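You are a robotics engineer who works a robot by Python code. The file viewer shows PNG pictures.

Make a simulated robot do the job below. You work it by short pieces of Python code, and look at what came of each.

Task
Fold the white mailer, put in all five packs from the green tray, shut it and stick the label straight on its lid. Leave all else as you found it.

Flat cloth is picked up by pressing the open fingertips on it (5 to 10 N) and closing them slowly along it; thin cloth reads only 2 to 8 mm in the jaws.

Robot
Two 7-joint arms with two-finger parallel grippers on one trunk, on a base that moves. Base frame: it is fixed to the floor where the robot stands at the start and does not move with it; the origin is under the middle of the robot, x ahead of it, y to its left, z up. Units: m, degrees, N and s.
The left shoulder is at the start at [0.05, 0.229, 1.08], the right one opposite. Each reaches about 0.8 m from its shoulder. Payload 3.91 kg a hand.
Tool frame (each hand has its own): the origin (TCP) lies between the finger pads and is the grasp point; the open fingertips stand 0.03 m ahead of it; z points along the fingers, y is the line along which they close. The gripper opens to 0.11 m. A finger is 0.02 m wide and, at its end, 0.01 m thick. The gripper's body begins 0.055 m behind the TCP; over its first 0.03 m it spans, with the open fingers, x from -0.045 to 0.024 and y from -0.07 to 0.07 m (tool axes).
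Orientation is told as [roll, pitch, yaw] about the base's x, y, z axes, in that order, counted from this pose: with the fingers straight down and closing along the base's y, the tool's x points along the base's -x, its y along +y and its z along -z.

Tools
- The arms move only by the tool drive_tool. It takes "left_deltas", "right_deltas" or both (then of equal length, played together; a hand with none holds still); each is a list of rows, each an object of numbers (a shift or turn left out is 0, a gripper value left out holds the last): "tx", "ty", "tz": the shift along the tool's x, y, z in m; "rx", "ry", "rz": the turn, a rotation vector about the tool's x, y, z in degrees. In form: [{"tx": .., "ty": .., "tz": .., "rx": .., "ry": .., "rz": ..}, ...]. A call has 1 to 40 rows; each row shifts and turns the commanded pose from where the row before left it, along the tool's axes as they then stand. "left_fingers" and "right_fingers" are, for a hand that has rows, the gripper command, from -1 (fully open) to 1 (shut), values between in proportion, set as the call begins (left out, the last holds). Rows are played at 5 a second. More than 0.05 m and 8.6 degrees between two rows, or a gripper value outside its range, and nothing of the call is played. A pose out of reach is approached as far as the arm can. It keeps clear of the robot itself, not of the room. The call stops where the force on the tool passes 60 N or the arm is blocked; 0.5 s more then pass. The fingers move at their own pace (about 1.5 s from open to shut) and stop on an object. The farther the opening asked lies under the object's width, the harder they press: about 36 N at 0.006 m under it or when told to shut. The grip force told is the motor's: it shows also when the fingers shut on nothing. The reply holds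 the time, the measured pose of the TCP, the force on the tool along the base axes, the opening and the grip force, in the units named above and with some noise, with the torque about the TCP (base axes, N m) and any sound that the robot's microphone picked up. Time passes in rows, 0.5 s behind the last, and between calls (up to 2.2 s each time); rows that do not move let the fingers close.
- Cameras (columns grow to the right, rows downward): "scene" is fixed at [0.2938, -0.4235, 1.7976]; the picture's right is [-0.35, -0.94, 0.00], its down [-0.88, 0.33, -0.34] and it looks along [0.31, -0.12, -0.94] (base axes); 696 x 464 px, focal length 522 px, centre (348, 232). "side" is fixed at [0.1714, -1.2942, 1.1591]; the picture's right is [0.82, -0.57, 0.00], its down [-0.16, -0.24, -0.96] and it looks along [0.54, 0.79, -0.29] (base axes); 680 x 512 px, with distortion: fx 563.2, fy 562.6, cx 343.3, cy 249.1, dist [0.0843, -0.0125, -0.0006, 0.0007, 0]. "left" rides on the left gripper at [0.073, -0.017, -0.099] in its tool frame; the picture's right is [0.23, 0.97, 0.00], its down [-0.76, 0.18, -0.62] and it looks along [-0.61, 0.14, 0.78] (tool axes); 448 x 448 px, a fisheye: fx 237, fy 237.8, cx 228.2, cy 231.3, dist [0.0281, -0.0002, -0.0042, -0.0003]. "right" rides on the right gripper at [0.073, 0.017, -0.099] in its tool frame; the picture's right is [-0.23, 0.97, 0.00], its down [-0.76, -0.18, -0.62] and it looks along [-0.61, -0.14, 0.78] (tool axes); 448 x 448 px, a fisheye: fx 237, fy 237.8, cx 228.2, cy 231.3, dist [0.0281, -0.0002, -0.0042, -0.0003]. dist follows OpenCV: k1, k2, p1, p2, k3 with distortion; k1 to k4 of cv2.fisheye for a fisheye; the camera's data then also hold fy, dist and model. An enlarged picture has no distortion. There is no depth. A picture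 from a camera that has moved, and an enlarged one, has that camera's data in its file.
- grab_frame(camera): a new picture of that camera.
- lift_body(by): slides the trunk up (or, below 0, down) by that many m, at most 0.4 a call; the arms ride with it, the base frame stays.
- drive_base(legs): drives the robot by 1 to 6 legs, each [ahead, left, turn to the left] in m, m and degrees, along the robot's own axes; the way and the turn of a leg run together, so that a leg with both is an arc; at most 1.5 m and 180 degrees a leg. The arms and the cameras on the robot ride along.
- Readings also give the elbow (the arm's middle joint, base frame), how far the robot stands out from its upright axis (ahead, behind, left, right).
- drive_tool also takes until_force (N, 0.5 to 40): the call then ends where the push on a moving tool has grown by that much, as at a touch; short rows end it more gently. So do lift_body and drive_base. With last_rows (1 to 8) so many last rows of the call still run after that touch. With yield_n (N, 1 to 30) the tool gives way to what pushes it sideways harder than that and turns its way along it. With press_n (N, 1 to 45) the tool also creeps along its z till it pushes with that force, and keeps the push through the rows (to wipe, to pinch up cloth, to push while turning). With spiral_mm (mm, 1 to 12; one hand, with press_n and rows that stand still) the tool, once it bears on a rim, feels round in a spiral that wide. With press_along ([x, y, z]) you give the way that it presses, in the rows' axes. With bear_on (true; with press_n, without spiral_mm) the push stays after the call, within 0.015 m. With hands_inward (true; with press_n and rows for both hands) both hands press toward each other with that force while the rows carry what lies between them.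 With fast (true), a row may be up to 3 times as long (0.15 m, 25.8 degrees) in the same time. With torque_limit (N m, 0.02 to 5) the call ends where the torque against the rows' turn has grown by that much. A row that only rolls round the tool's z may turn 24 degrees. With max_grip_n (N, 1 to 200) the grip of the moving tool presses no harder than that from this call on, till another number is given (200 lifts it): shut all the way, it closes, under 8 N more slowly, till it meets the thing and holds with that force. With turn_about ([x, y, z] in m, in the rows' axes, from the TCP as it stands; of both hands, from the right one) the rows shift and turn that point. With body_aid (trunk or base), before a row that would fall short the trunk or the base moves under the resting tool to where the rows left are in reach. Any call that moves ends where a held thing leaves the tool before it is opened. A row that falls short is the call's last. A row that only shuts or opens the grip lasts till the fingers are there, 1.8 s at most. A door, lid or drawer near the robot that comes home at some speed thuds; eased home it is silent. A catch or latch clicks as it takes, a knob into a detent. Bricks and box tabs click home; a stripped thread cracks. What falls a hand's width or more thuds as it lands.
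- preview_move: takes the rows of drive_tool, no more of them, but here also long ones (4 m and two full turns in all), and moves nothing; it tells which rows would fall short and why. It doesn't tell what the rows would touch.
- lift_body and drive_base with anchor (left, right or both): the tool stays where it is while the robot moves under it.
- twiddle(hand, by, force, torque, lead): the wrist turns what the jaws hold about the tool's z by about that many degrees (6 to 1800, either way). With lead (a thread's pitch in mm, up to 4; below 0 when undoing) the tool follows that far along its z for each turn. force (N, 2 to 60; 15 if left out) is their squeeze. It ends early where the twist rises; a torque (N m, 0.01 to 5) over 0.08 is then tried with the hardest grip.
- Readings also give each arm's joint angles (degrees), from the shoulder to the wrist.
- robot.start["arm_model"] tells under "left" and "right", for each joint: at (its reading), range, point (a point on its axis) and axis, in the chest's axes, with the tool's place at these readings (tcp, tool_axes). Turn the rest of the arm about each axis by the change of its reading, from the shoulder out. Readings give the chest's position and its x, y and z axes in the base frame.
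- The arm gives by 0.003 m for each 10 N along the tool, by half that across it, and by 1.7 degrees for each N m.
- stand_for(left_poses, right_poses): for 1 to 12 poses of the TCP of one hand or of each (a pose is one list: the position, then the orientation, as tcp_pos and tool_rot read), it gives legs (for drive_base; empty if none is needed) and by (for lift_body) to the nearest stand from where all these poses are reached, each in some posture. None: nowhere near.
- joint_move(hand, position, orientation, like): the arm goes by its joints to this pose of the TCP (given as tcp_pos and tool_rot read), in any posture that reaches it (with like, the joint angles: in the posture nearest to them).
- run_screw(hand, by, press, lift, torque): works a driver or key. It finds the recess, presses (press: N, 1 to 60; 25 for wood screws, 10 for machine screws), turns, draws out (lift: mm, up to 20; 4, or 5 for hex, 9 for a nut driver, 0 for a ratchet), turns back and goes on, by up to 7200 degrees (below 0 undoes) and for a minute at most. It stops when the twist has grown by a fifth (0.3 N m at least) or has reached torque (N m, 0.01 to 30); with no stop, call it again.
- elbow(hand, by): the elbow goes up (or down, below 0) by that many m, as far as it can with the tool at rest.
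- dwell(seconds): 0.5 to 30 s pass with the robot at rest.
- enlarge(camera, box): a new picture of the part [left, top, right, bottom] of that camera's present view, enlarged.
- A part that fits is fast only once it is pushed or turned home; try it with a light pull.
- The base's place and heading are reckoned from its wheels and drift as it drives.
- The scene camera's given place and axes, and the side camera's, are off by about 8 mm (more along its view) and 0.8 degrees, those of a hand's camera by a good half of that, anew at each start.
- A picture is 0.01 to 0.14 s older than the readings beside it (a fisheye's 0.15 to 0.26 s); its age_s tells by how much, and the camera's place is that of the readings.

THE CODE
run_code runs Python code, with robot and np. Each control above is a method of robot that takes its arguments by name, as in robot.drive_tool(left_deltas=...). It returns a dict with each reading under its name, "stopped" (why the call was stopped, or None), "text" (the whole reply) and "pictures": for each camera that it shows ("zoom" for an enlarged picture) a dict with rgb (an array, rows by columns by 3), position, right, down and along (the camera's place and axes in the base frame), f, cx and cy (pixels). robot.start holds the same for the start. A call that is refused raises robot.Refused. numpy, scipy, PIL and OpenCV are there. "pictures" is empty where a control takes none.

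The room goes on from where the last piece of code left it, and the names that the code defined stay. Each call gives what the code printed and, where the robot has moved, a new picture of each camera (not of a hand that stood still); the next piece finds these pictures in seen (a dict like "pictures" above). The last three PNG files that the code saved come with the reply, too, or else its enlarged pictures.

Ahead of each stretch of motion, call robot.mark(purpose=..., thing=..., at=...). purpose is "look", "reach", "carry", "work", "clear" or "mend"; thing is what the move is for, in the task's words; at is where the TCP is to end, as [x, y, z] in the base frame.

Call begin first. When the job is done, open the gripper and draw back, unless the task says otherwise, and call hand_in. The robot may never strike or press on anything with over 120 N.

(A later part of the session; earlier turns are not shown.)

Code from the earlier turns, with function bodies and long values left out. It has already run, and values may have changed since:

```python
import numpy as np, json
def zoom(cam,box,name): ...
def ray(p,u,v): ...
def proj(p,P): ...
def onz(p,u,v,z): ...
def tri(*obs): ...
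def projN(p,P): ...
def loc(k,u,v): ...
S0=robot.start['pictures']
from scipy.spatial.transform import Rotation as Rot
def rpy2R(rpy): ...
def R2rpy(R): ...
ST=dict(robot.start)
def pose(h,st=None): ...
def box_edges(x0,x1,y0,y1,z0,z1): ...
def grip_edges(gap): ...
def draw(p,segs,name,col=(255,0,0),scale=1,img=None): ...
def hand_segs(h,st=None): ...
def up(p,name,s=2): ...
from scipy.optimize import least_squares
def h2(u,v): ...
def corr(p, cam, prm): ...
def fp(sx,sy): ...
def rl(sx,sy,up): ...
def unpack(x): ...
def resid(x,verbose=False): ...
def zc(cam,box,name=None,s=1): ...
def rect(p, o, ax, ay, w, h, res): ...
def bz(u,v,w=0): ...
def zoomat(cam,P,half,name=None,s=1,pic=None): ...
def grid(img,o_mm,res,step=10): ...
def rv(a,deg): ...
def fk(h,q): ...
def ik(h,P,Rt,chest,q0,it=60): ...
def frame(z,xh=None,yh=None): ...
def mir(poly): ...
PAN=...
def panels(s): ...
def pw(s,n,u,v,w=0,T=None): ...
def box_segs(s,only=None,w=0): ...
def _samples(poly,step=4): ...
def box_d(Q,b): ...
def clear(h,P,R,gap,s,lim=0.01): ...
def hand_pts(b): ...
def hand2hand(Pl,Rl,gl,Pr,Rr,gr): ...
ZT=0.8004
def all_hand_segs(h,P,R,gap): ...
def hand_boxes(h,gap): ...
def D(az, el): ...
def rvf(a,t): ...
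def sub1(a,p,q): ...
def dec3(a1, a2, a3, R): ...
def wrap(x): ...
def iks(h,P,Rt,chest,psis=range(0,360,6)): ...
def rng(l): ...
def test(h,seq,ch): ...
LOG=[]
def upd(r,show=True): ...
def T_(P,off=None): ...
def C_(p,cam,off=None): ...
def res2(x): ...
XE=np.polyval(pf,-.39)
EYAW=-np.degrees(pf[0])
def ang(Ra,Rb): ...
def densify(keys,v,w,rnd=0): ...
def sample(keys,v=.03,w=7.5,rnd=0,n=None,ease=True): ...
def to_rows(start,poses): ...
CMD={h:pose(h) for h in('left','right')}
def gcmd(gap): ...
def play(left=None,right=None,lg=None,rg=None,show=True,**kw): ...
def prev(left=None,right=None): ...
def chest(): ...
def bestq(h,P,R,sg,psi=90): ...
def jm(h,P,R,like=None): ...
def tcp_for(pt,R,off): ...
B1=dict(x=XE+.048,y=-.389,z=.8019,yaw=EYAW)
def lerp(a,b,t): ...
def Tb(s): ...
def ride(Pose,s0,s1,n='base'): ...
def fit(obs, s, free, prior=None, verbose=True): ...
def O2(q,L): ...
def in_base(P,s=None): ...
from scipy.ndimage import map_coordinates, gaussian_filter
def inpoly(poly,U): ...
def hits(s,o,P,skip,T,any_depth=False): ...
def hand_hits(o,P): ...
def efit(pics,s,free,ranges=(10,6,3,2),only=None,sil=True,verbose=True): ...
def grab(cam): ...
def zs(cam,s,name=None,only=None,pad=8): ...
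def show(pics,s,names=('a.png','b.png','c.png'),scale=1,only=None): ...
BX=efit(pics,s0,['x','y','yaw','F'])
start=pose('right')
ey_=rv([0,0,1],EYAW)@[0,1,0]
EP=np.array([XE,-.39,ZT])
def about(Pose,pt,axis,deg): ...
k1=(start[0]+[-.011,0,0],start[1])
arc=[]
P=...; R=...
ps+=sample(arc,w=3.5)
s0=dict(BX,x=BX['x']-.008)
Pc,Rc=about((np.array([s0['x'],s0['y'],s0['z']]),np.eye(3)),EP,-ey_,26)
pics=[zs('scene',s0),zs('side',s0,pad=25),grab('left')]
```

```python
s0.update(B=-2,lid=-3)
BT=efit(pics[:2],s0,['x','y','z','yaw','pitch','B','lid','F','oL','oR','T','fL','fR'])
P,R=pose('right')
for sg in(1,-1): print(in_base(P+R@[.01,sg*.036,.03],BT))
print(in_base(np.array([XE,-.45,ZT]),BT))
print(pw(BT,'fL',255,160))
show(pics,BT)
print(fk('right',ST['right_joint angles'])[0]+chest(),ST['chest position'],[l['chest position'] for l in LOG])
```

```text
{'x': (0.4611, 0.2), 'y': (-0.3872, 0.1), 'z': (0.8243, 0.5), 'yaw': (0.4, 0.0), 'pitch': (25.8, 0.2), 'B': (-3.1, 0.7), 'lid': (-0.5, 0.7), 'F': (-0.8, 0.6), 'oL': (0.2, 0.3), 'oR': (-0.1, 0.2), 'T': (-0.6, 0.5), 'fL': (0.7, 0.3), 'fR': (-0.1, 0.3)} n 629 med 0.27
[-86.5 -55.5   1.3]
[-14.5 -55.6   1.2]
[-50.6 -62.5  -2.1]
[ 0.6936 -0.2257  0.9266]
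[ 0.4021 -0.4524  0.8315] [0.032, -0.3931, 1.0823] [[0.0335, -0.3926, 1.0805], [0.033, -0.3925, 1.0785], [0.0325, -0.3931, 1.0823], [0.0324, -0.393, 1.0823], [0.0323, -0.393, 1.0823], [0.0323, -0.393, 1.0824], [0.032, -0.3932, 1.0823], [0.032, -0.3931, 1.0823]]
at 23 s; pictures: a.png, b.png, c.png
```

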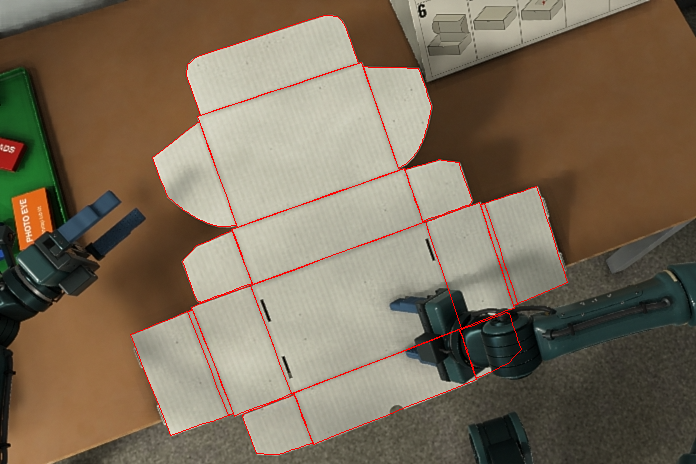

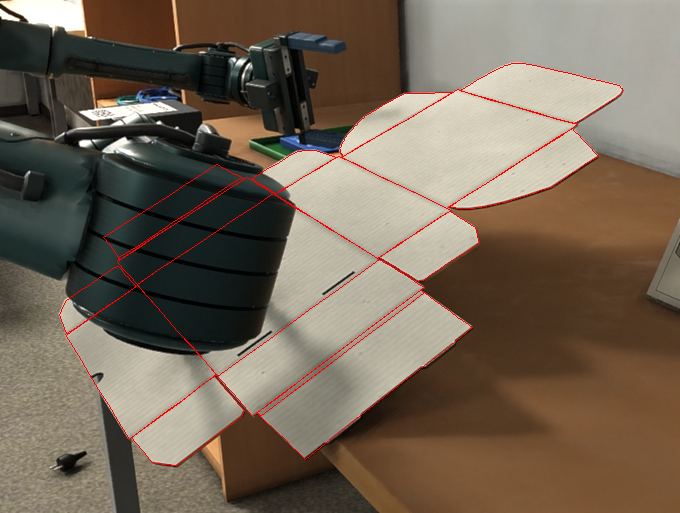

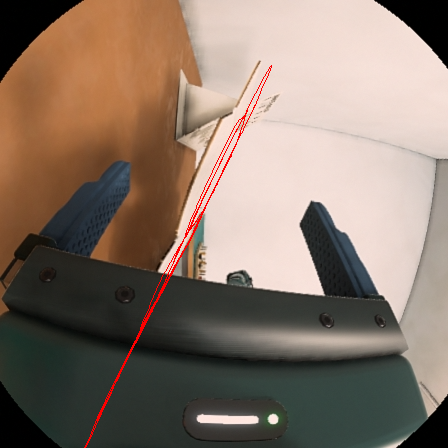

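```python
pl=zc('left',[110,40,350,280]);draw(pl,box_segs(BT),'a.png',scale=2)
print(pl['position'],in_base(pl['position'],BT),pose('left'))
ps_=zs('side',BT,only=['lid','fL','fR','T'],pad=25)
draw(ps_,box_segs(BT,w=1.5)+hand_segs('left'),'b.png',scale=2)
```

```text
[ 0.6814 -0.0068  0.9356] [249.  379.    3.1] (array([ 0.66  , -0.1203,  0.936 ]), array([[ 0.8919, -0.1405,  0.4299],
       [ 0.4197, -0.097 , -0.9025],
       [ 0.1685,  0.9853, -0.0275]]))
at 23 s; pictures: a.png, b.png
```

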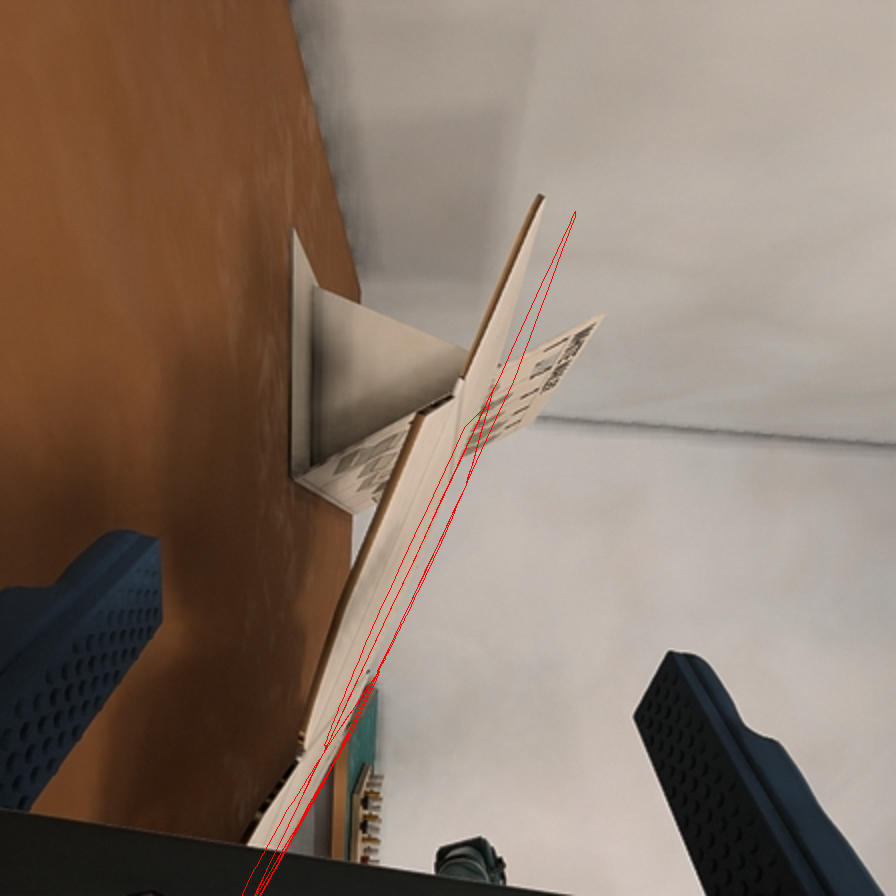

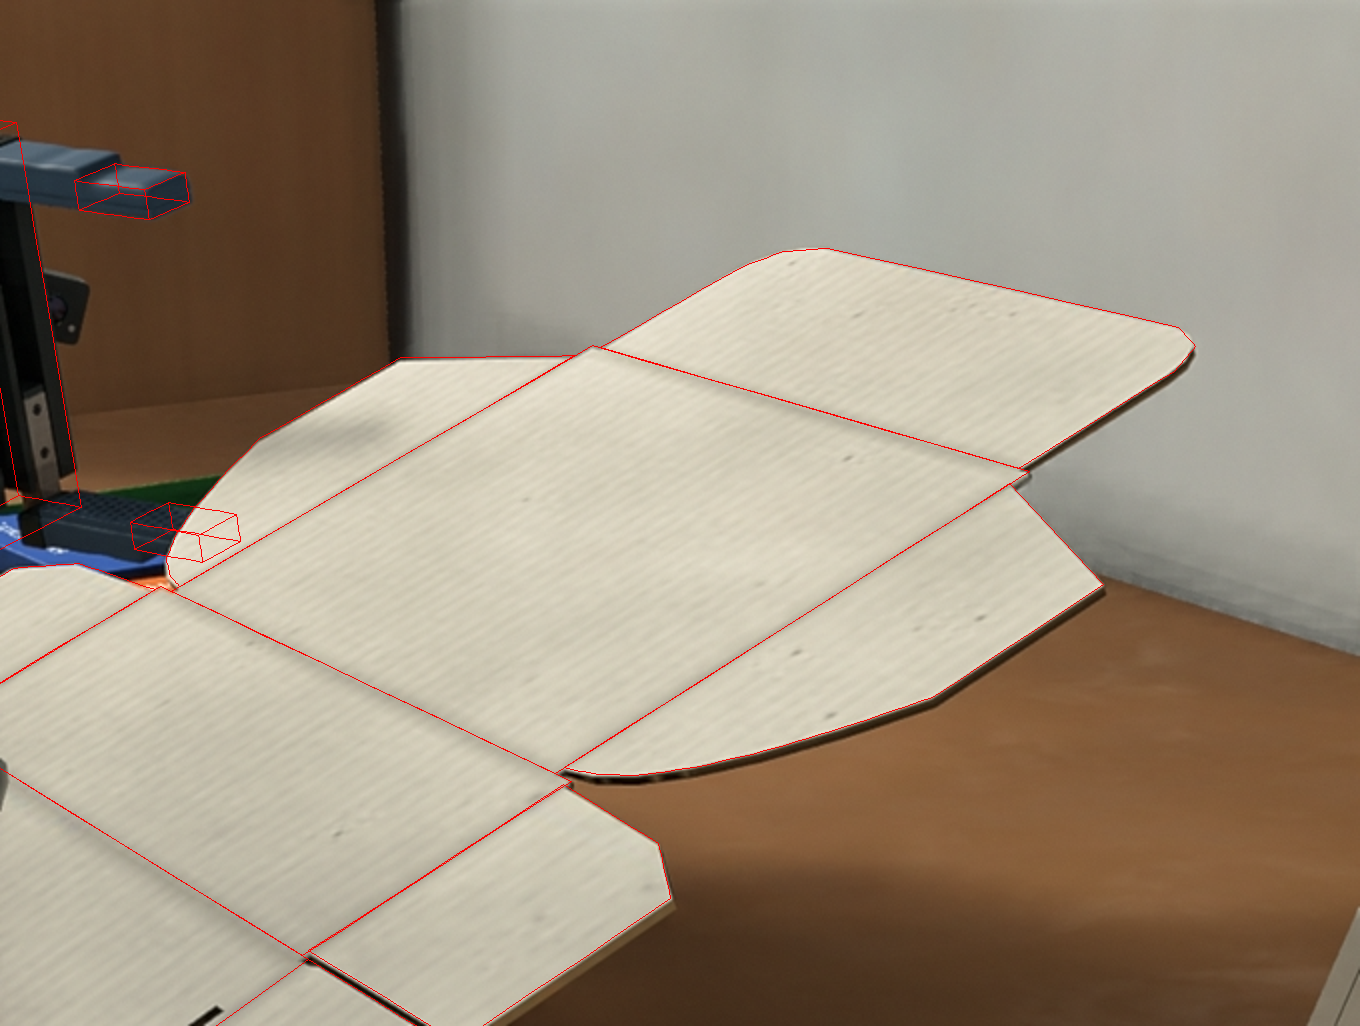

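```python
qs=C_(S0['scene'],'scene')
for uv in[(352,168),(318,97)]:
    P=onz(qs,*uv,ZT+.002);print(P,proj(pl,P)*2)
print(pl['age_s'],ps_['age_s'])
r=robot.grab_frame(camera='left');print(r['text'],r['taken'])
```

```text
[ 0.7688 -0.6076  0.8024] [295.8891 478.1259]
[ 0.9607 -0.5975  0.8024] [297.6332 225.1861]
0.233 0.012
taken
at 23 s; pictures: none, as the robot has not moved
```

```python
def flap_pose(s,yawp,u=255,v=157):
    R,t=panels(s)['fL'];a=np.radians(yawp)
    z=R@np.array([np.sin(a),-np.cos(a),0]);return pw(s,'fL',u,v),frame(z,yh=R[:,2])
def tilt(s,pitch):
    # rock the blank about the table edge
    P,_=about((np.array([s['x'],s['y'],s['z']]),np.eye(3)),EP,-ey_,pitch-s.get('pitch',0))
    return dict(s,x=P[0],y=P[1],z=P[2],pitch=pitch)
BT.update(oL=0,oR=0,fL=0,fR=0,T=-.5,F=-1)
cg=flap_pose(BT,18);print(cg,clear('left',*cg,.006,BT))
CMD['left']=pose('left')
pre=(cg[0]-cg[1][:,2]*.07,cg[1])
ps=sample([CMD['left'],pre,cg],v=.02,rnd=.5)
for p in ps: print(clear('left',*p,.05,BT))
# the later fold, checked now
Rstart=pose('right')
def fold_state(t):
    pit=np.interp(t,[0,.38,1],[BT['pitch'],0,0]);s=tilt(BT,pit)
    s['B']=np.interp(t,[0,.38,1],[-3,42,112]);s['lid']=np.interp(t,[0,.6,1],[0,0,-15]);return s
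for t in np.linspace(0,1,9):
    s=fold_state(t);pl_=flap_pose(s,np.interp(t,[0,1],[18,0]));pr=ride(Rstart,BT,s)
    test('left',[('%.2f'%t,*pl_)],chest());print('    ',clear('left',*pl_,.006,s),clear('right',*pr,.062,s))
```

```text
(array([ 0.6938, -0.2287,  0.9261]), array([[ 0.8785, -0.378 ,  0.2924],
       [ 0.3148, -0.0025, -0.9492],
       [ 0.3595,  0.9258,  0.1168]])) {('tip+', 'lid'): np.float64(7.5), ('tip-', 'lid'): np.float64(7.5), ('tip+', 'fL'): np.float64(1.5), ('fin+', 'fL'): np.float64(1.5), ('brk+', 'fL'): np.float64(3.6), ('tip-', 'fL'): np.float64(1.5), ('fin-', 'fL'): np.float64(1.5), ('brk-', 'fL'): np.float64(3.6)}
{}
{}
{}
{}
{}
{}
{}
0.00     | q6+ [[36, 180]] [69, 28, -79, 34, 2, 70, -40] | q6- [[36, 78], [114, 180]] [75, 28, -99, 34, -159, -71, 134]
     {('tip+', 'lid'): np.float64(7.5), ('tip-', 'lid'): np.float64(7.5), ('tip+', 'fL'): np.float64(1.5), ('fin+', 'fL'): np.float64(1.5), ('brk+', 'fL'): np.float64(3.6), ('tip-', 'fL'): np.float64(1.5), ('fin-', 'fL'): np.float64(1.5), ('brk-', 'fL'): np.float64(3.6)} {('tip+', 'base'): np.float64(-0.2), ('tip-', 'base'): np.float64(-0.2), ('tip+', 'F'): np.float64(0.1)}
0.12     | q6+ [[36, 180]] [70, 23, -80, 25, 2, 77, -46] | q6- [[36, 78], [114, 180]] [74, 23, -99, 25, -160, -78, 130]
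     {('tip+', 'lid'): np.float64(7.4), ('tip-', 'lid'): np.float64(7.4), ('tip+', 'fL'): np.float64(1.5), ('fin+', 'fL'): np.float64(1.5), ('brk+', 'fL'): np.float64(3.9), ('tip-', 'fL'): np.float64(1.5), ('fin-', 'fL'): np.float64(1.5), ('brk-', 'fL'): np.float64(3.9)} {('tip+', 'base'): np.float64(-0.2), ('tip-', 'base'): np.float64(-0.2), ('tip+', 'F'): np.float64(0.1)}
0.25     | q6+ [[36, 180]] [70, 20, -80, 17, 1, 84, -52] | q6- [[36, 78], [114, 180]] [73, 20, -99, 17, -161, -85, 125]
     {('tip+', 'lid'): np.float64(7.5), ('tip-', 'lid'): np.float64(7.5), ('tip+', 'fL'): np.float64(1.5), ('fin+', 'fL'): np.float64(1.5), ('brk+', 'fL'): np.float64(4.3), ('tip-', 'fL'): np.float64(1.5), ('fin-', 'fL'): np.float64(1.5), ('brk-', 'fL'): np.float64(4.3)} {('tip+', 'base'): np.float64(-0.2), ('tip-', 'base'): np.float64(-0.2), ('tip+', 'F'): np.float64(0.1), ('tip-', 'table'): np.float64(8.2)}
0.38     | q6+ [[36, 180]] [70, 20, -80, 17, 0, 87, -59] | q6- [[36, 78], [114, 180]] [73, 20, -99, 17, -162, -87, 119]
     {('tip+', 'lid'): np.float64(7.7), ('tip-', 'lid'): np.float64(7.7), ('tip+', 'fL'): np.float64(1.5), ('fin+', 'fL'): np.float64(1.5), ('brk+', 'fL'): np.float64(4.8), ('tip-', 'fL'): np.float64(1.5), ('fin-', 'fL'): np.float64(1.5), ('brk-', 'fL'): np.float64(4.8)} {('tip+', 'base'): np.float64(-0.2), ('tip-', 'base'): np.float64(-0.2), ('tip+', 'F'): np.float64(0.1), ('tip-', 'table'): np.float64(3.7)}
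0.50     | q6+ [[36, 180]] [69, 33, -79, 43, -1, 77, -70] | q6- [[36, 78], [114, 180]] [77, 33, -100, 43, -163, -78, 103]
     {('tip+', 'lid'): np.float64(7.8), ('tip-', 'lid'): np.float64(7.8), ('tip+', 'fL'): np.float64(1.5), ('fin+', 'fL'): np.float64(1.5), ('brk+', 'fL'): np.float64(5.5), ('tip-', 'fL'): np.float64(1.5), ('fin-', 'fL'): np.float64(1.5), ('brk-', 'fL'): np.float64(5.5)} {('tip+', 'base'): np.float64(-0.2), ('tip-', 'base'): np.float64(-0.2), ('tip+', 'F'): np.float64(0.1), ('tip-', 'table'): np.float64(3.5)}
0.62     | q6+ [[42, 180]] [69, 41, -78, 59, -3, 72, -81] | q6- [[42, 72], [114, 180]] [59, 38, -55, 59, 159, -74, 108]
     {('tip+', 'lid'): np.float64(8.1), ('tip-', 'lid'): np.float64(8.1), ('tip+', 'fL'): np.float64(1.5), ('fin+', 'fL'): np.float64(1.5), ('brk+', 'fL'): np.float64(6.2), ('tip-', 'fL'): np.float64(1.5), ('fin-', 'fL'): np.float64(1.5), ('brk-', 'fL'): np.float64(6.2)} {('tip+', 'base'): np.float64(-0.2), ('tip-', 'base'): np.float64(-0.2), ('tip+', 'F'): np.float64(0.1), ('tip-', 'table'): np.float64(3.5)}
0.75     | q6+ [[48, 180]] [68, 48, -76, 71, -5, 68, -88] | q6- [[48, 72], [108, 180]] [59, 45, -60, 71, 163, -69, 99]
     {('tip+', 'lid'): np.float64(8.3), ('tip-', 'lid'): np.float64(8.3), ('tip+', 'fL'): np.float64(1.5), ('fin+', 'fL'): np.float64(1.5), ('brk+', 'fL'): np.float64(6.8), ('tip-', 'fL'): np.float64(1.5), ('fin-', 'fL'): np.float64(1.5), ('brk-', 'fL'): np.float64(6.8)} {('tip+', 'base'): np.float64(-0.2), ('tip-', 'base'): np.float64(-0.2), ('tip+', 'F'): np.float64(0.1), ('tip-', 'table'): np.float64(3.5)}
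0.88     | q6+ [[48, 180]] [65, 54, -74, 82, -8, 64, -96] | q6- [[48, 72], [108, 180]] [54, 51, -56, 82, 159, -66, 93]
     {('tip+', 'lid'): np.float64(8.6), ('tip-', 'lid'): np.float64(8.6), ('tip+', 'fL'): np.float64(1.5), ('fin+', 'fL'): np.float64(1.5), ('brk+', 'fL'): np.float64(7.5), ('tip-', 'fL'): np.float64(1.5), ('fin-', 'fL'): np.float64(1.5), ('brk-', 'fL'): np.float64(7.5)} {('tip+', 'base'): np.float64(-0.2), ('tip-', 'base'): np.float64(-0.2), ('tip+', 'F'): np.float64(0.1), ('tip-', 'table'): np.float64(3.5)}
1.00     | q6+ [[30, 42], [54, 180]] [61, 59, -71, 91, -11, 60, -104] | q6- [[30, 42], [54, 66], [102, 180]] [54, 57, -60, 91, 162, -61, 81]
     {('tip+', 'lid'): np.float64(8.9), ('tip-', 'lid'): np.float64(8.9), ('tip+', 'fL'): np.float64(1.5), ('fin+', 'fL'): np.float64(1.5), ('brk+', 'fL'): np.float64(8.0), ('tip-', 'fL'): np.float64(1.5), ('fin-', 'fL'): np.float64(1.5), ('brk-', 'fL'): np.float64(8.0)} {('tip+', 'base'): np.float64(-0.2), ('tip-', 'base'): np.float64(-0.2), ('tip+', 'F'): np.float64(0.1), ('tip-', 'table'): np.float64(3.5)}
at 23 s; pictures: none, as the robot has not moved
```

```python
_cl=clear
def clear(h,P,R,gap,s,lim=0.01): return {a+'/'+b:float(v) for (a,b),v in _cl(h,P,R,gap,s,lim).items()}
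FU,FV=246,155
cg=flap_pose(BT,26,FU,FV);print(clear('left',*cg,.006,BT))
pre=(cg[0]-cg[1][:,2]*.07,cg[1])
ps=sample([CMD['left'],pre,cg],v=.02,rnd=.5)
prev(left=ps)
robot.mark(purpose='reach',thing="white mailer's lid flap",at=cg[0].tolist())
r=play(left=ps,lg=.04)
r=play(left=[cg]*3,lg=.007)
pics=[zs('scene',BT),zs('side',BT,pad=25),zc('left',[110,100,350,340])]
BT2=efit(pics[:2],BT,['x','y','z','yaw','pitch','B','lid','fL'])
show(pics,BT2)
```

```text
{'tip+/lid': 5.8, 'tip-/lid': 5.8, 'tip+/fL': 1.5, 'fin+/fL': 1.5, 'brk+/fL': 4.6, 'tip-/fL': 1.5, 'fin-/fL': 1.5, 'brk-/fL': 4.6}
every row is in reach
t 24.7 stopped: None
  left [0.6825, -0.2311, 0.9214] [100.1, 19.9, -151.9] F [-0.7, 0.6, -0.1] M [0.0, -0.01, -0.02] gap 0.0404 0.0 q [62.3, 34.4, -72.2, 51.1, 3.2, 54.9, -43.5]
  right [0.4019, -0.4496, 0.8312] [-29.1, -26.9, 104.4] F [-0.3, -1.4, 8.5] M [0.02, 0.05, -0.02] gap 0.0621 0.0 q [71.1, 49.1, -93.7, 133.2, 44.3, -53.8, -2.9]
  > left joints allow a turn about the tool's z of: [140.0, -230.0]
  err left [-2.9 -0.4 -1.3] 0.1
t 25.8 stopped: None
  left [0.6831, -0.2316, 0.9207] [100.1, 19.9, -151.9] F [0.0, -0.4, -0.7] M [0.01, 0.03, 0.02] gap 0.0066 0.0 q [62.2, 34.4, -72.2, 51.1, 3.2, 54.9, -43.6]
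  right [0.4018, -0.4495, 0.8312] [-29.1, -26.9, 104.4] F [-0.4, -0.5, 8.3] M [-0.01, 0.04, -0.01] gap 0.0621 0.1 q [71.1, 49.1, -93.7, 133.2, 44.3, -53.8, -2.9]
  > left joints allow a turn about the tool's z of: [140.0, -230.0]
  err left [-2.3 -0.9 -2. ] 0.1
{'x': (0.461, 0.1), 'y': (-0.3873, 0.1), 'z': (0.824, 0.2), 'yaw': (0.4, 0.0), 'pitch': (25.6, 0.1), 'B': (-2.9, 0.4), 'lid': (-0.6, 0.4), 'fL': (0.4, 0.4)} n 592 med 0.23
at 26 s; pictures: scene, left, side, a.png, b.png, c.png
```

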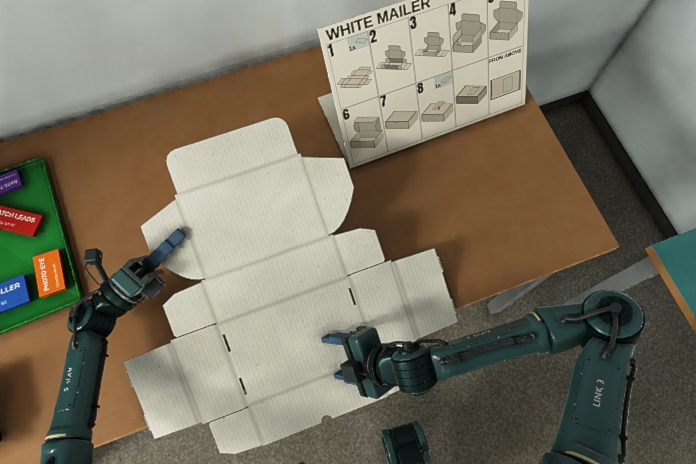

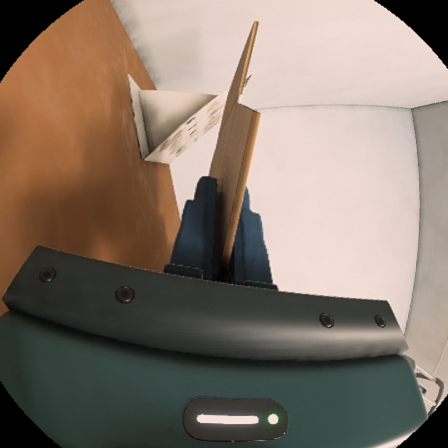

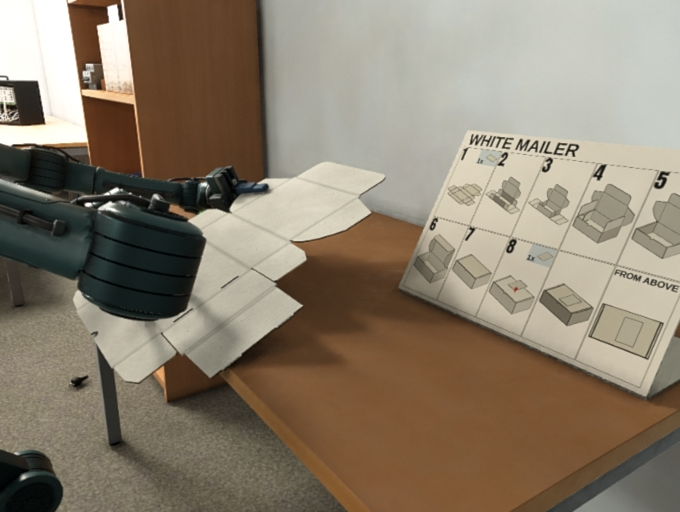

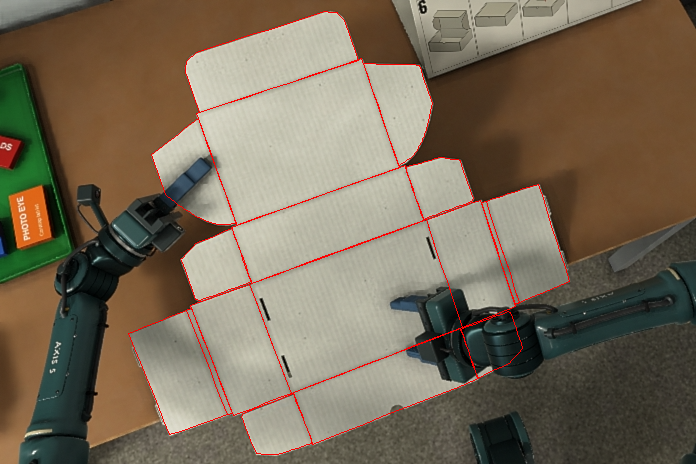

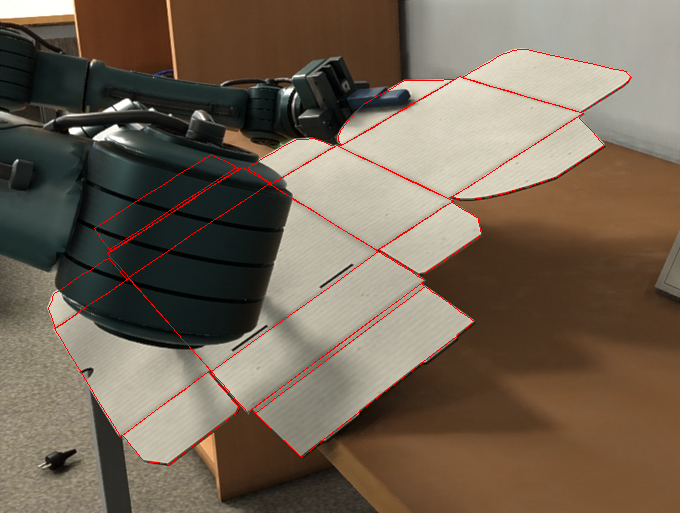

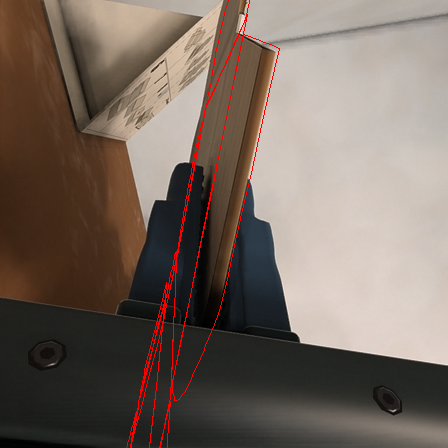

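```python
st0=(np.array([0.66,-0.1203,0.936]),rpy2R([88.4,9.7,-154.8]))
rows=to_rows(st0,ps)
for mode in (0,.5,1):
    P,R=st0[0].copy(),st0[1].copy()
    for w in rows:
        t=np.array([w['tx'],w['ty'],w['tz']]);rr=np.array([w['rx'],w['ry'],w['rz']])
        P=P+R@Rot.from_rotvec(rr*mode,degrees=True).as_matrix()@t;R=R@Rot.from_rotvec(rr,degrees=True).as_matrix()
    print(mode,(P-cg[0])*1000)
for l in LOG[-9:]:
    f=fk('left',l['left_joint angles'])[0]+l['chest position'];print(l['left_tcp_pos'],f,(f-l['left_tcp_pos'])*1000)
print(cg[0])
```

```text
0 [-0. -0.  0.]
0.5 [ 0.7452 -0.2988  0.7187]
1 [ 1.4673 -0.5885  1.4683]
[0.6601, -0.1203, 0.935] [ 0.6616 -0.1216  0.9342] [ 1.4736 -1.2615 -0.8107]
[0.6591, -0.1203, 0.9369] [ 0.6606 -0.1231  0.9355] [ 1.5295 -2.8212 -1.3761]
[0.6591, -0.1203, 0.937] [ 0.6605 -0.123   0.9355] [ 1.4295 -2.7212 -1.4761]
[0.659, -0.1203, 0.9371] [ 0.6604 -0.123   0.9355] [ 1.4295 -2.7212 -1.5761]
[0.659, -0.1201, 0.9373] [ 0.6604 -0.1225  0.9357] [ 1.3594 -2.4075 -1.5967]
[0.6587, -0.1205, 0.9374] [ 0.6601 -0.1232  0.9355] [ 1.4295 -2.7212 -1.8761]
[0.66, -0.1203, 0.936] [ 0.6601 -0.1231  0.9355] [ 0.1295 -2.8212 -0.4761]
[0.6825, -0.2311, 0.9214] [ 0.6837 -0.2335  0.922 ] [ 1.1634 -2.3857  0.641 ]
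[0.6831, -0.2316, 0.9207] [ 0.6834 -0.2336  0.921 ] [ 0.2826 -1.9857  0.2911]
[ 0.6854 -0.2307  0.9227]
at 26 s; pictures: none, as the robot has not moved
```

```python
BT=dict(BT2,fL=0)
CMD['left']=pose('left');CMD['right']=Rstart=pose('right')
def fold_state(t):
    pit=np.interp(t,[0,.45,1],[BT['pitch'],0,0]);s=tilt(BT,pit)
    s['B']=np.interp(t,[0,.45,1],[-3,52,112]);s['lid']=np.interp(t,[0,.6,1],[0,0,-15]);return s
N=24;wt=np.ones(N);wt[[0,-1]]=.5;ts=np.cumsum(wt)/wt.sum()
pl_=[flap_pose(fold_state(t),26*(1-t),FU,FV) for t in ts]
pr_=[]
for t in ts:
    P,R=ride(Rstart,BT,fold_state(t));pr_.append((P-[0,0,.0035*min(1,t/.15)],R))
pl_+=[pl_[-1]]*3
prev(pl_,pr_)
robot.mark(purpose='work',thing="white mailer's back wall",at=pl_[-1][0].tolist())
r=play(pl_,pr_)
s0=fold_state(1)
pics=[zs('scene',s0),zs('side',s0,pad=25),grab('right')]
BX=efit(pics[:2],s0,['x','y','yaw','B','lid','fL','T'])
show(pics,BX)
```

```text
every row is in reach
t 31.3 stopped: None
  left [0.511, -0.2311, 0.9609] [-90.4, 83.3, 0.1] F [0.9, -0.1, 0.8] M [0.01, 0.0, 0.03] gap 0.0065 0.7 q [57.2, 57.2, -65.9, 89.6, -14.6, 60.6, -101.6]
  right [0.417, -0.4505, 0.8355] [0.1, -30.1, 90.8] F [-3.2, -0.3, 12.2] M [0.05, 0.09, 0.12] gap 0.0621 0.0 q [77.6, 44.7, -91.9, 116.7, 88.0, -56.1, -21.5]
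  > left joints allow a turn about the tool's z of: [100.0, -310.0]
  > right joints allow a turn about the tool's z of: [190.0, -150.0]
  err left [3.2 0.9 1.3] 0.3
  err right [ 0.4 -1.1  4.1] 0.6
{'x': (0.4652, 0.1), 'y': (-0.3868, 0.2), 'yaw': (1.0, 0.0), 'B': (98.6, 0.1), 'lid': (6.0, 0.3), 'fL': (10.9, 20.7), 'T': (-0.5, 0.6)} n 465 med 0.47
at 31 s; pictures: scene, right, left, side, a.png, b.png, c.png
```

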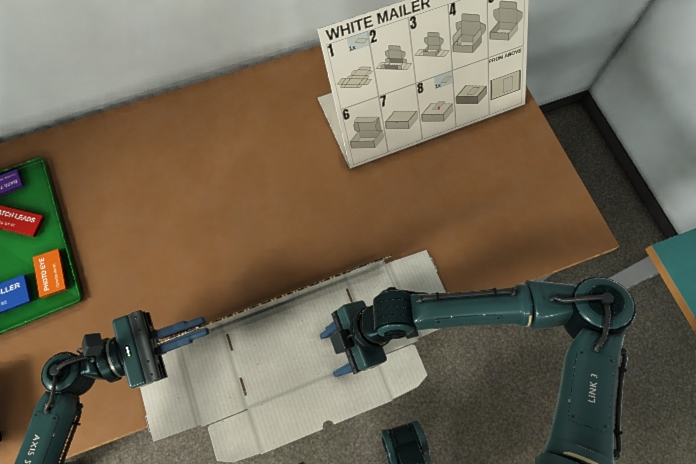

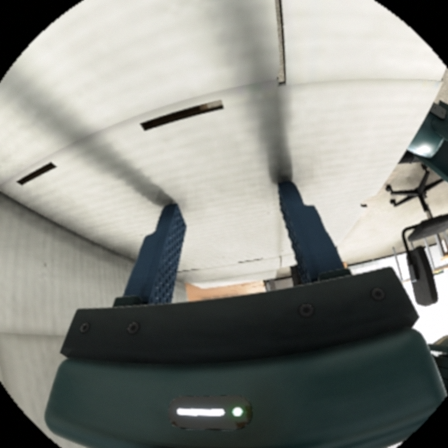

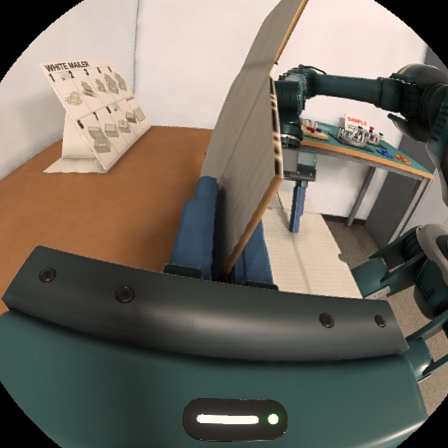

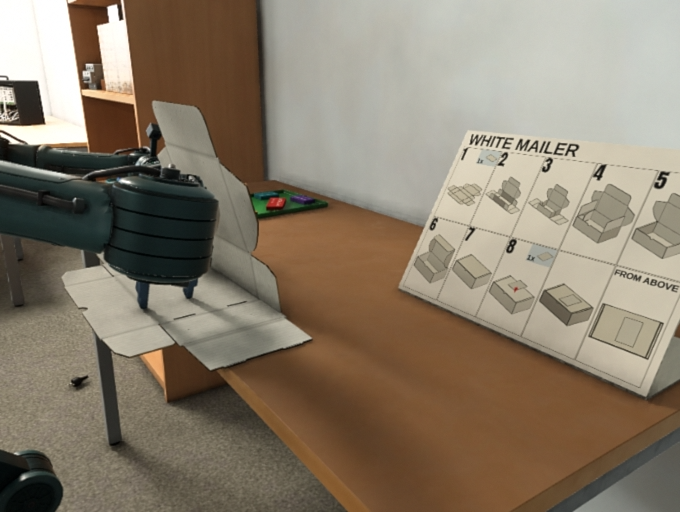

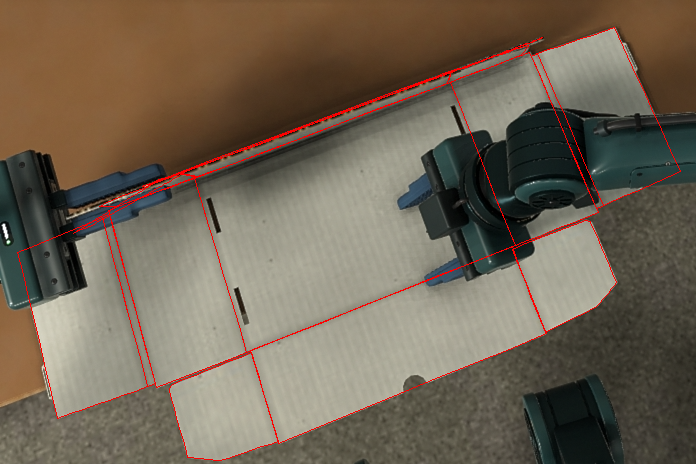

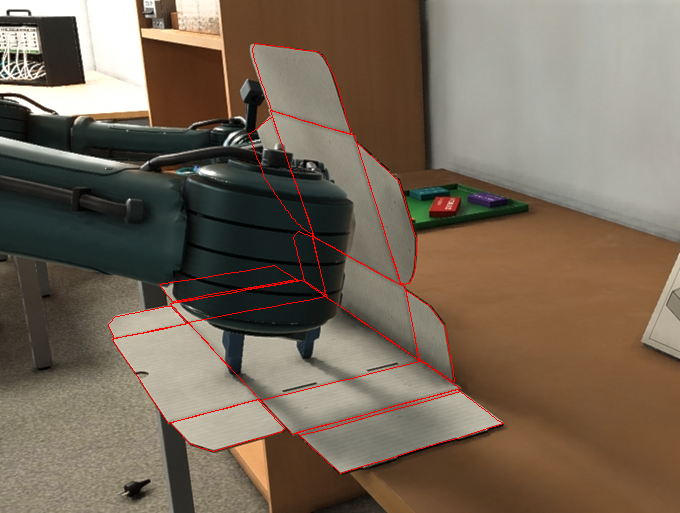

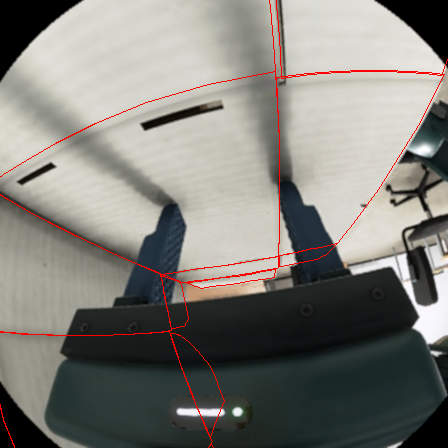

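```python
BXa=dict(BX,fL=2)
r=play(left=[CMD['left']]*7,lg=.11)
s0=dict(BXa,B=88,lid=0)
pics=[zs('scene',s0),zs('side',s0,pad=25),grab('left')]
show(pics,s0)
```

```text
t 34.1 stopped: None
  left [0.5107, -0.2314, 0.9607] [-90.5, 83.1, -0.1] F [1.4, 0.9, -0.6] M [0.01, 0.05, 0.0] gap 0.11 0.0 q [57.1, 57.2, -65.8, 89.6, -14.7, 60.6, -101.7]
  right [0.417, -0.4505, 0.8355] [-0.1, -30.1, 90.9] F [-3.9, 1.3, 12.4] M [0.06, -0.01, 0.05] gap 0.0621 0.1 q [77.7, 44.8, -92.0, 116.8, 87.9, -56.1, -21.5]
  > left joints allow a turn about the tool's z of: [100.0, -310.0]
  err left [2.9 0.6 1.1] 0.1
at 34 s; pictures: scene, left, side, a.png, b.png, c.png
```

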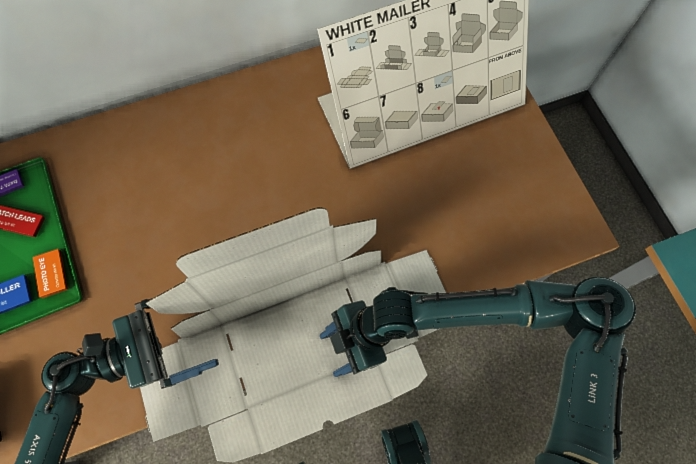

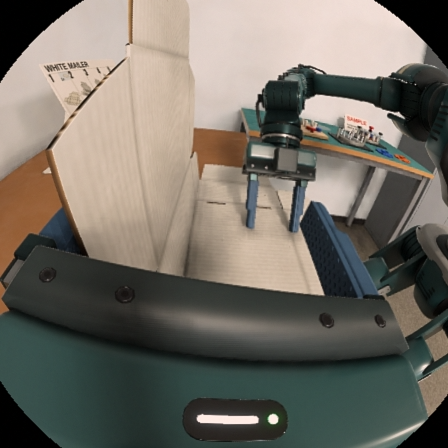

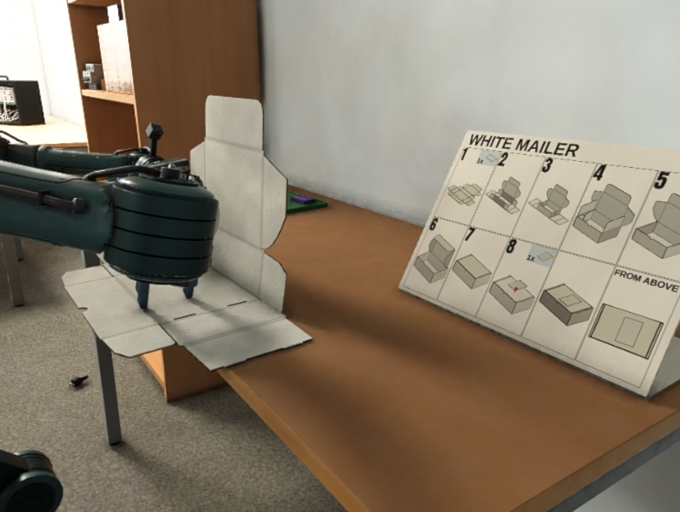

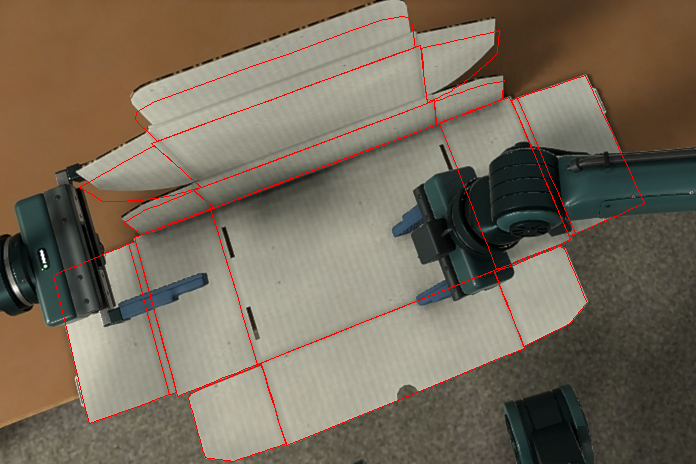

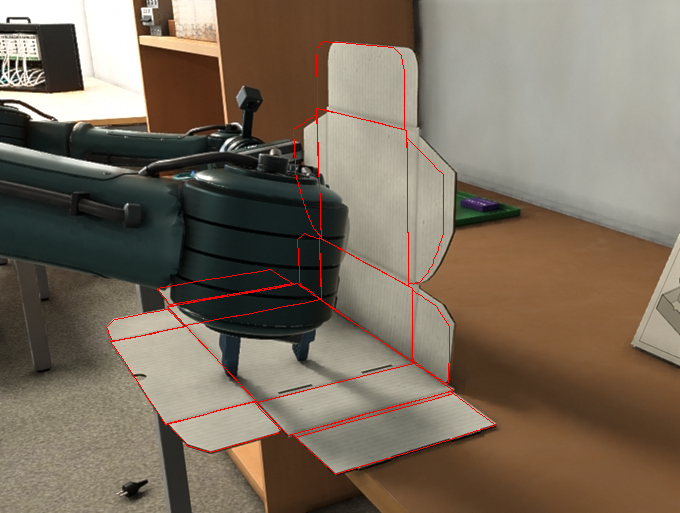

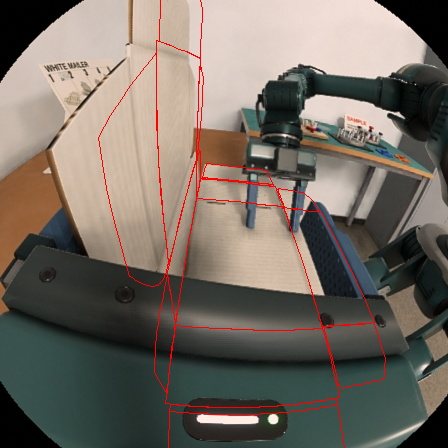

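```python
s0.update(B=85,lid=1,fR=0,fL=0)
BX=efit(pics[:2],s0,['x','y','yaw','B','lid','fL','fR','T','pitch','eBR'],ranges=(8,5,3,2))
print(clear('left',*pose('left'),.11,BX))
print([ (l['left_contact_force']) for l in LOG])
show(pics,BX)
```

```text
{'x': (0.4656, 0.1), 'y': (-0.3867, 0.2), 'yaw': (1.0, 0.0), 'B': (81.2, 0.2), 'lid': (3.9, 0.3), 'fL': (0.5, 0.5), 'fR': (0.4, 0.4), 'T': (0.7, 0.6), 'pitch': (0.7, 0.1), 'eBR': (0.3, 0.4)} n 570 med 0.42
{'tip-/lid': 5.5, 'tip-/fL': -1.0, 'fin-/fL': -0.9, 'brk-/fL': 4.5}
[[0.1, -0.8, -0.7], [0.5, 0.2, 0.2], [0.1, 0.2, -0.2], [0.3, -0.1, 0.5], [-0.4, -0.6, 0.3], [-0.7, -0.7, 0.3], [-0.2, -0.2, 0.2], [-0.6, 0.0, 0.0], [-0.7, 0.6, -0.1], [0.0, -0.4, -0.7], [0.9, -0.1, 0.8], [1.4, 0.9, -0.6]]
at 34 s; pictures: a.png, b.png, c.png
```

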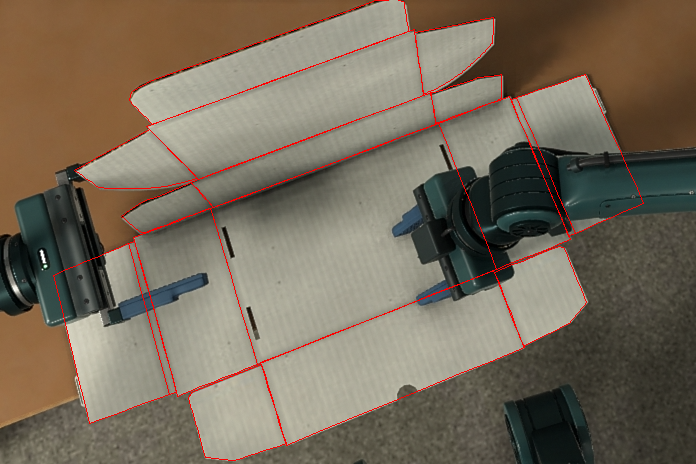

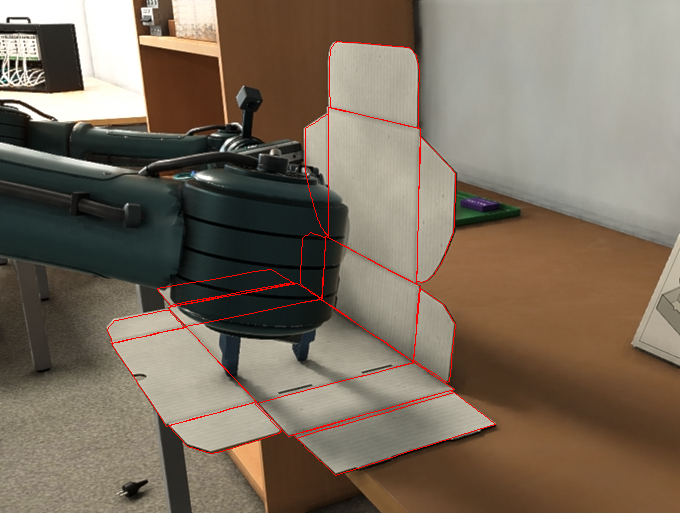

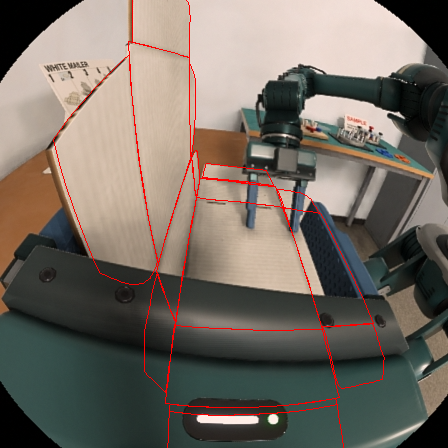

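```python
BX.update(fL=0,fR=0,T=0,eBR=0,pitch=0,z=.8019)
Rstart=pose('right');REAR=np.array([.01,-.036,.03]);piv=Rstart[0]+Rstart[1]@REAR;print(in_base(piv))
def Rh_(az,el): return frame(D(az,el),xh=-D(az,0))
for az,el in((20,40),(10,40),(30,40),(0,40)):
    R=Rh_(az,el);P=piv-R@REAR
    test('right',[(f'{az},{el}',P,R)],chest())
    for B,l in((140,0),(148,-12),(152,-15)):
        print('   ',B,l,clear('right',P,R,.062,dict(BX,B=B,lid=l),.012))
```

```text
[-13.6 -56.6   2.7]
20,40    | q6+ [[30, 84]] [83, 26, -113, 131, -164, 80, -79] | q6- [[30, 180]] [71, 30, -102, 131, 13, -83, 90]
    140 0 {'tip+/base': 1.2, 'tip-/base': 1.3, 'aux/lid': 4.2, 'wrist/lid': 6.3, 'wrist/T': 4.5, 'tip+/table': 4.2, 'tip-/table': 4.2}
    148 -12 {'tip+/base': 1.2, 'tip-/base': 1.3, 'body/lid': 11.3, 'aux/lid': 0.0, 'wrist/lid': 5.0, 'wrist/T': 6.1, 'tip+/table': 4.2, 'tip-/table': 4.2}
    152 -15 {'tip+/base': 1.2, 'tip-/base': 1.3, 'body/lid': 4.6, 'aux/lid': -6.0, 'wrist/lid': -2.4, 'wrist/T': -2.1, 'tip+/table': 4.2, 'tip-/table': 4.2}
10,40    | q6+ [[18, 90], [162, 180]] [78, 22, -108, 128, -162, 91, -76] | q6- [[18, 180]] [72, 23, -103, 128, 15, -93, 99]
    140 0 {'tip+/base': 1.4, 'tip-/base': 1.2, 'aux/lid': 4.2, 'wrist/lid': 9.3, 'wrist/T': 8.8, 'tip+/table': 4.2, 'tip-/table': 4.2}
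    148 -12 {'tip+/base': 1.4, 'tip-/base': 1.2, 'aux/lid': -0.6, 'wrist/lid': 7.1, 'wrist/T': 9.0, 'tip+/table': 4.2, 'tip-/table': 4.2}
    152 -15 {'tip+/base': 1.4, 'tip-/base': 1.2, 'body/lid': 8.2, 'aux/lid': -6.8, 'wrist/lid': -0.5, 'wrist/T': 0.6, 'tip+/table': 4.2, 'tip-/table': 4.2}
30,40    | none | q6- [[36, 180]] [70, 36, -101, 133, 13, -71, 80]
    140 0 {'tip+/base': 1.3, 'tip-/base': 1.2, 'body/lid': 10.5, 'aux/lid': 2.8, 'wrist/lid': 1.2, 'body/fR': 11.0, 'wrist/fR': 9.2, 'wrist/T': 0.7, 'tip+/table': 4.2, 'tip-/table': 4.2}
    148 -12 {'tip+/base': 1.3, 'tip-/base': 1.2, 'body/lid': 7.0, 'aux/lid': -0.4, 'wrist/lid': 1.0, 'body/fR': 7.9, 'wrist/fR': 9.4, 'wrist/T': 1.1, 'tip+/table': 4.2, 'tip-/table': 4.2}
    152 -15 {'tip+/base': 1.3, 'tip-/base': 1.2, 'body/lid': -0.3, 'aux/lid': -6.3, 'wrist/lid': -6.0, 'body/fR': 2.3, 'wrist/fR': 7.1, 'wrist/T': -6.1, 'tip+/table': 4.2, 'tip-/table': 4.2}
0,40     | q6+ [[18, 96], [150, 180]] [73, 17, -103, 123, -161, 101, -73] | q6- [[18, 180]] [73, 17, -103, 123, 19, -101, 106]
    140 0 {'tip+/base': 1.7, 'tip-/base': 1.3, 'aux/lid': 2.6, 'wrist/lid': 9.4, 'wrist/T': 9.4, 'tip+/table': 4.2, 'tip-/table': 4.2}
    148 -12 {'tip+/base': 1.7, 'tip-/base': 1.3, 'aux/lid': -2.6, 'wrist/lid': 7.0, 'wrist/T': 9.1, 'tip+/table': 4.2, 'tip-/table': 4.2}
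    152 -15 {'tip+/base': 1.7, 'tip-/base': 1.3, 'body/lid': 9.4, 'aux/lid': -9.2, 'wrist/lid': -0.6, 'wrist/T': 0.8, 'tip+/table': 4.2, 'tip-/table': 4.2}
at 34 s; pictures: none, as the robot has not moved
```

```python
CMD['left']=L0=pose('left');CMD['right']=Rstart
n1=11
Rn=Rh_(25,40)
pr_=[(piv-R@REAR-[0,0,.0015*min(1,(i+1)/3)],R) for i,(_,R) in enumerate(sample([(piv,Rstart[1]),(piv,Rh_(55,52)),(piv,Rn)],n=n1,rnd=1))]
sA=dict(BX,B=106,lid=-6);sB=dict(BX,B=146,lid=-15)
pl_=sample([L0,flap_pose(sA,0,FU,FV)],n=8,ease=False)
pl_+=sample([flap_pose(lerp(sA,sB,t),0,FU,FV) for t in np.linspace(0,1,9)],n=12)
pl_+=[pl_[-1]]*5
for i in range(0,20,2):
    t=np.clip((i-7)/12,0,1);print(i,clear('right',*pr_[min(i,n1-1)],.062,lerp(sA,sB,t),.008),hand2hand(*pl_[i],.004,*pr_[min(i,n1-1)],.062))
prev(pl_,pr_)
robot.mark(purpose='work',thing="white mailer's back wall",at=pl_[-1][0].tolist())
r=play(pl_,pr_,lg=.0038)
s0=dict(BX,B=140,lid=-5)
pics=[zs('scene',s0),zs('side',s0,pad=25),grab('left')]
BXo=efit(pics[:2],s0,['x','y','yaw','B','lid','T','pitch'])
show(pics,BXo)
```

```text
0 {'tip+/base': 0.6, 'tip-/base': 0.7, 'tip+/F': 0.3, 'tip-/table': 3.7} (195, ('tip+', 'aux'))
2 {'tip+/base': -1.1, 'tip-/base': -0.3, 'tip+/F': -0.7, 'tip-/table': 2.6} (197, ('tip+', 'aux'))
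4 {'tip+/base': -0.6, 'tip-/base': -0.3, 'tip+/F': 1.0, 'tip-/table': 2.6} (196, ('tip+', 'aux'))
6 {'tip+/base': -0.4, 'tip-/base': -0.3, 'tip-/table': 2.6} (191, ('tip+', 'aux'))
8 {'tip+/base': -0.9, 'tip-/base': -0.3, 'tip-/table': 2.6} (183, ('tip+', 'aux'))
10 {'tip+/base': -0.3, 'tip-/base': -0.2, 'tip+/table': 2.7, 'tip-/table': 2.7} (166, ('tip+', 'body'))
12 {'tip+/base': -0.3, 'tip-/base': -0.2, 'tip+/table': 2.7, 'tip-/table': 2.7} (154, ('tip+', 'body'))
14 {'tip+/base': -0.3, 'tip-/base': -0.2, 'tip+/table': 2.7, 'tip-/table': 2.7} (143, ('tip+', 'body'))
16 {'tip+/base': -0.3, 'tip-/base': -0.2, 'tip+/table': 2.7, 'tip-/table': 2.7} (133, ('tip+', 'body'))
18 {'tip+/base': -0.3, 'tip-/base': -0.2, 'tip+/table': 2.7, 'tip-/table': 2.7} (124, ('tip+', 'body'))
every row is in reach
t 39.2 stopped: None
  left [0.422, -0.2301, 0.9118] [-89.9, 48.7, 1.0] F [2.1, 2.5, 1.5] M [-0.04, -0.18, 0.05] gap 0.0055 8.6 q [37.0, 67.0, -57.7, 106.3, -14.7, 54.1, -145.5]
  right [0.4245, -0.4168, 0.8293] [0.0, -50.9, 24.7] F [-0.2, 0.4, 14.6] M [0.1, -0.24, -0.01] gap 0.0621 0.0 q [54.5, 34.3, -87.5, 132.1, 8.0, -79.2, 73.1]
  > left joints allow a turn about the tool's z of: [60.0, -350.0]
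  > right joints allow a turn about the tool's z of: [160.0, -310.0]
  err left [-2.   2.3  2.4] 0.3
  err right [ 1.8  1.1 -0.7] 0.9
{'x': (0.4663, 0.1), 'y': (-0.3793, 0.3), 'yaw': (1.0, 0.0), 'B': (140.5, 0.3), 'lid': (-5.0, 0.5), 'T': (-1.0, 20.0), 'pitch': (1.4, 0.3)} n 518 med 0.87
at 39 s; pictures: scene, right, left, side, a.png, b.png, c.png
```

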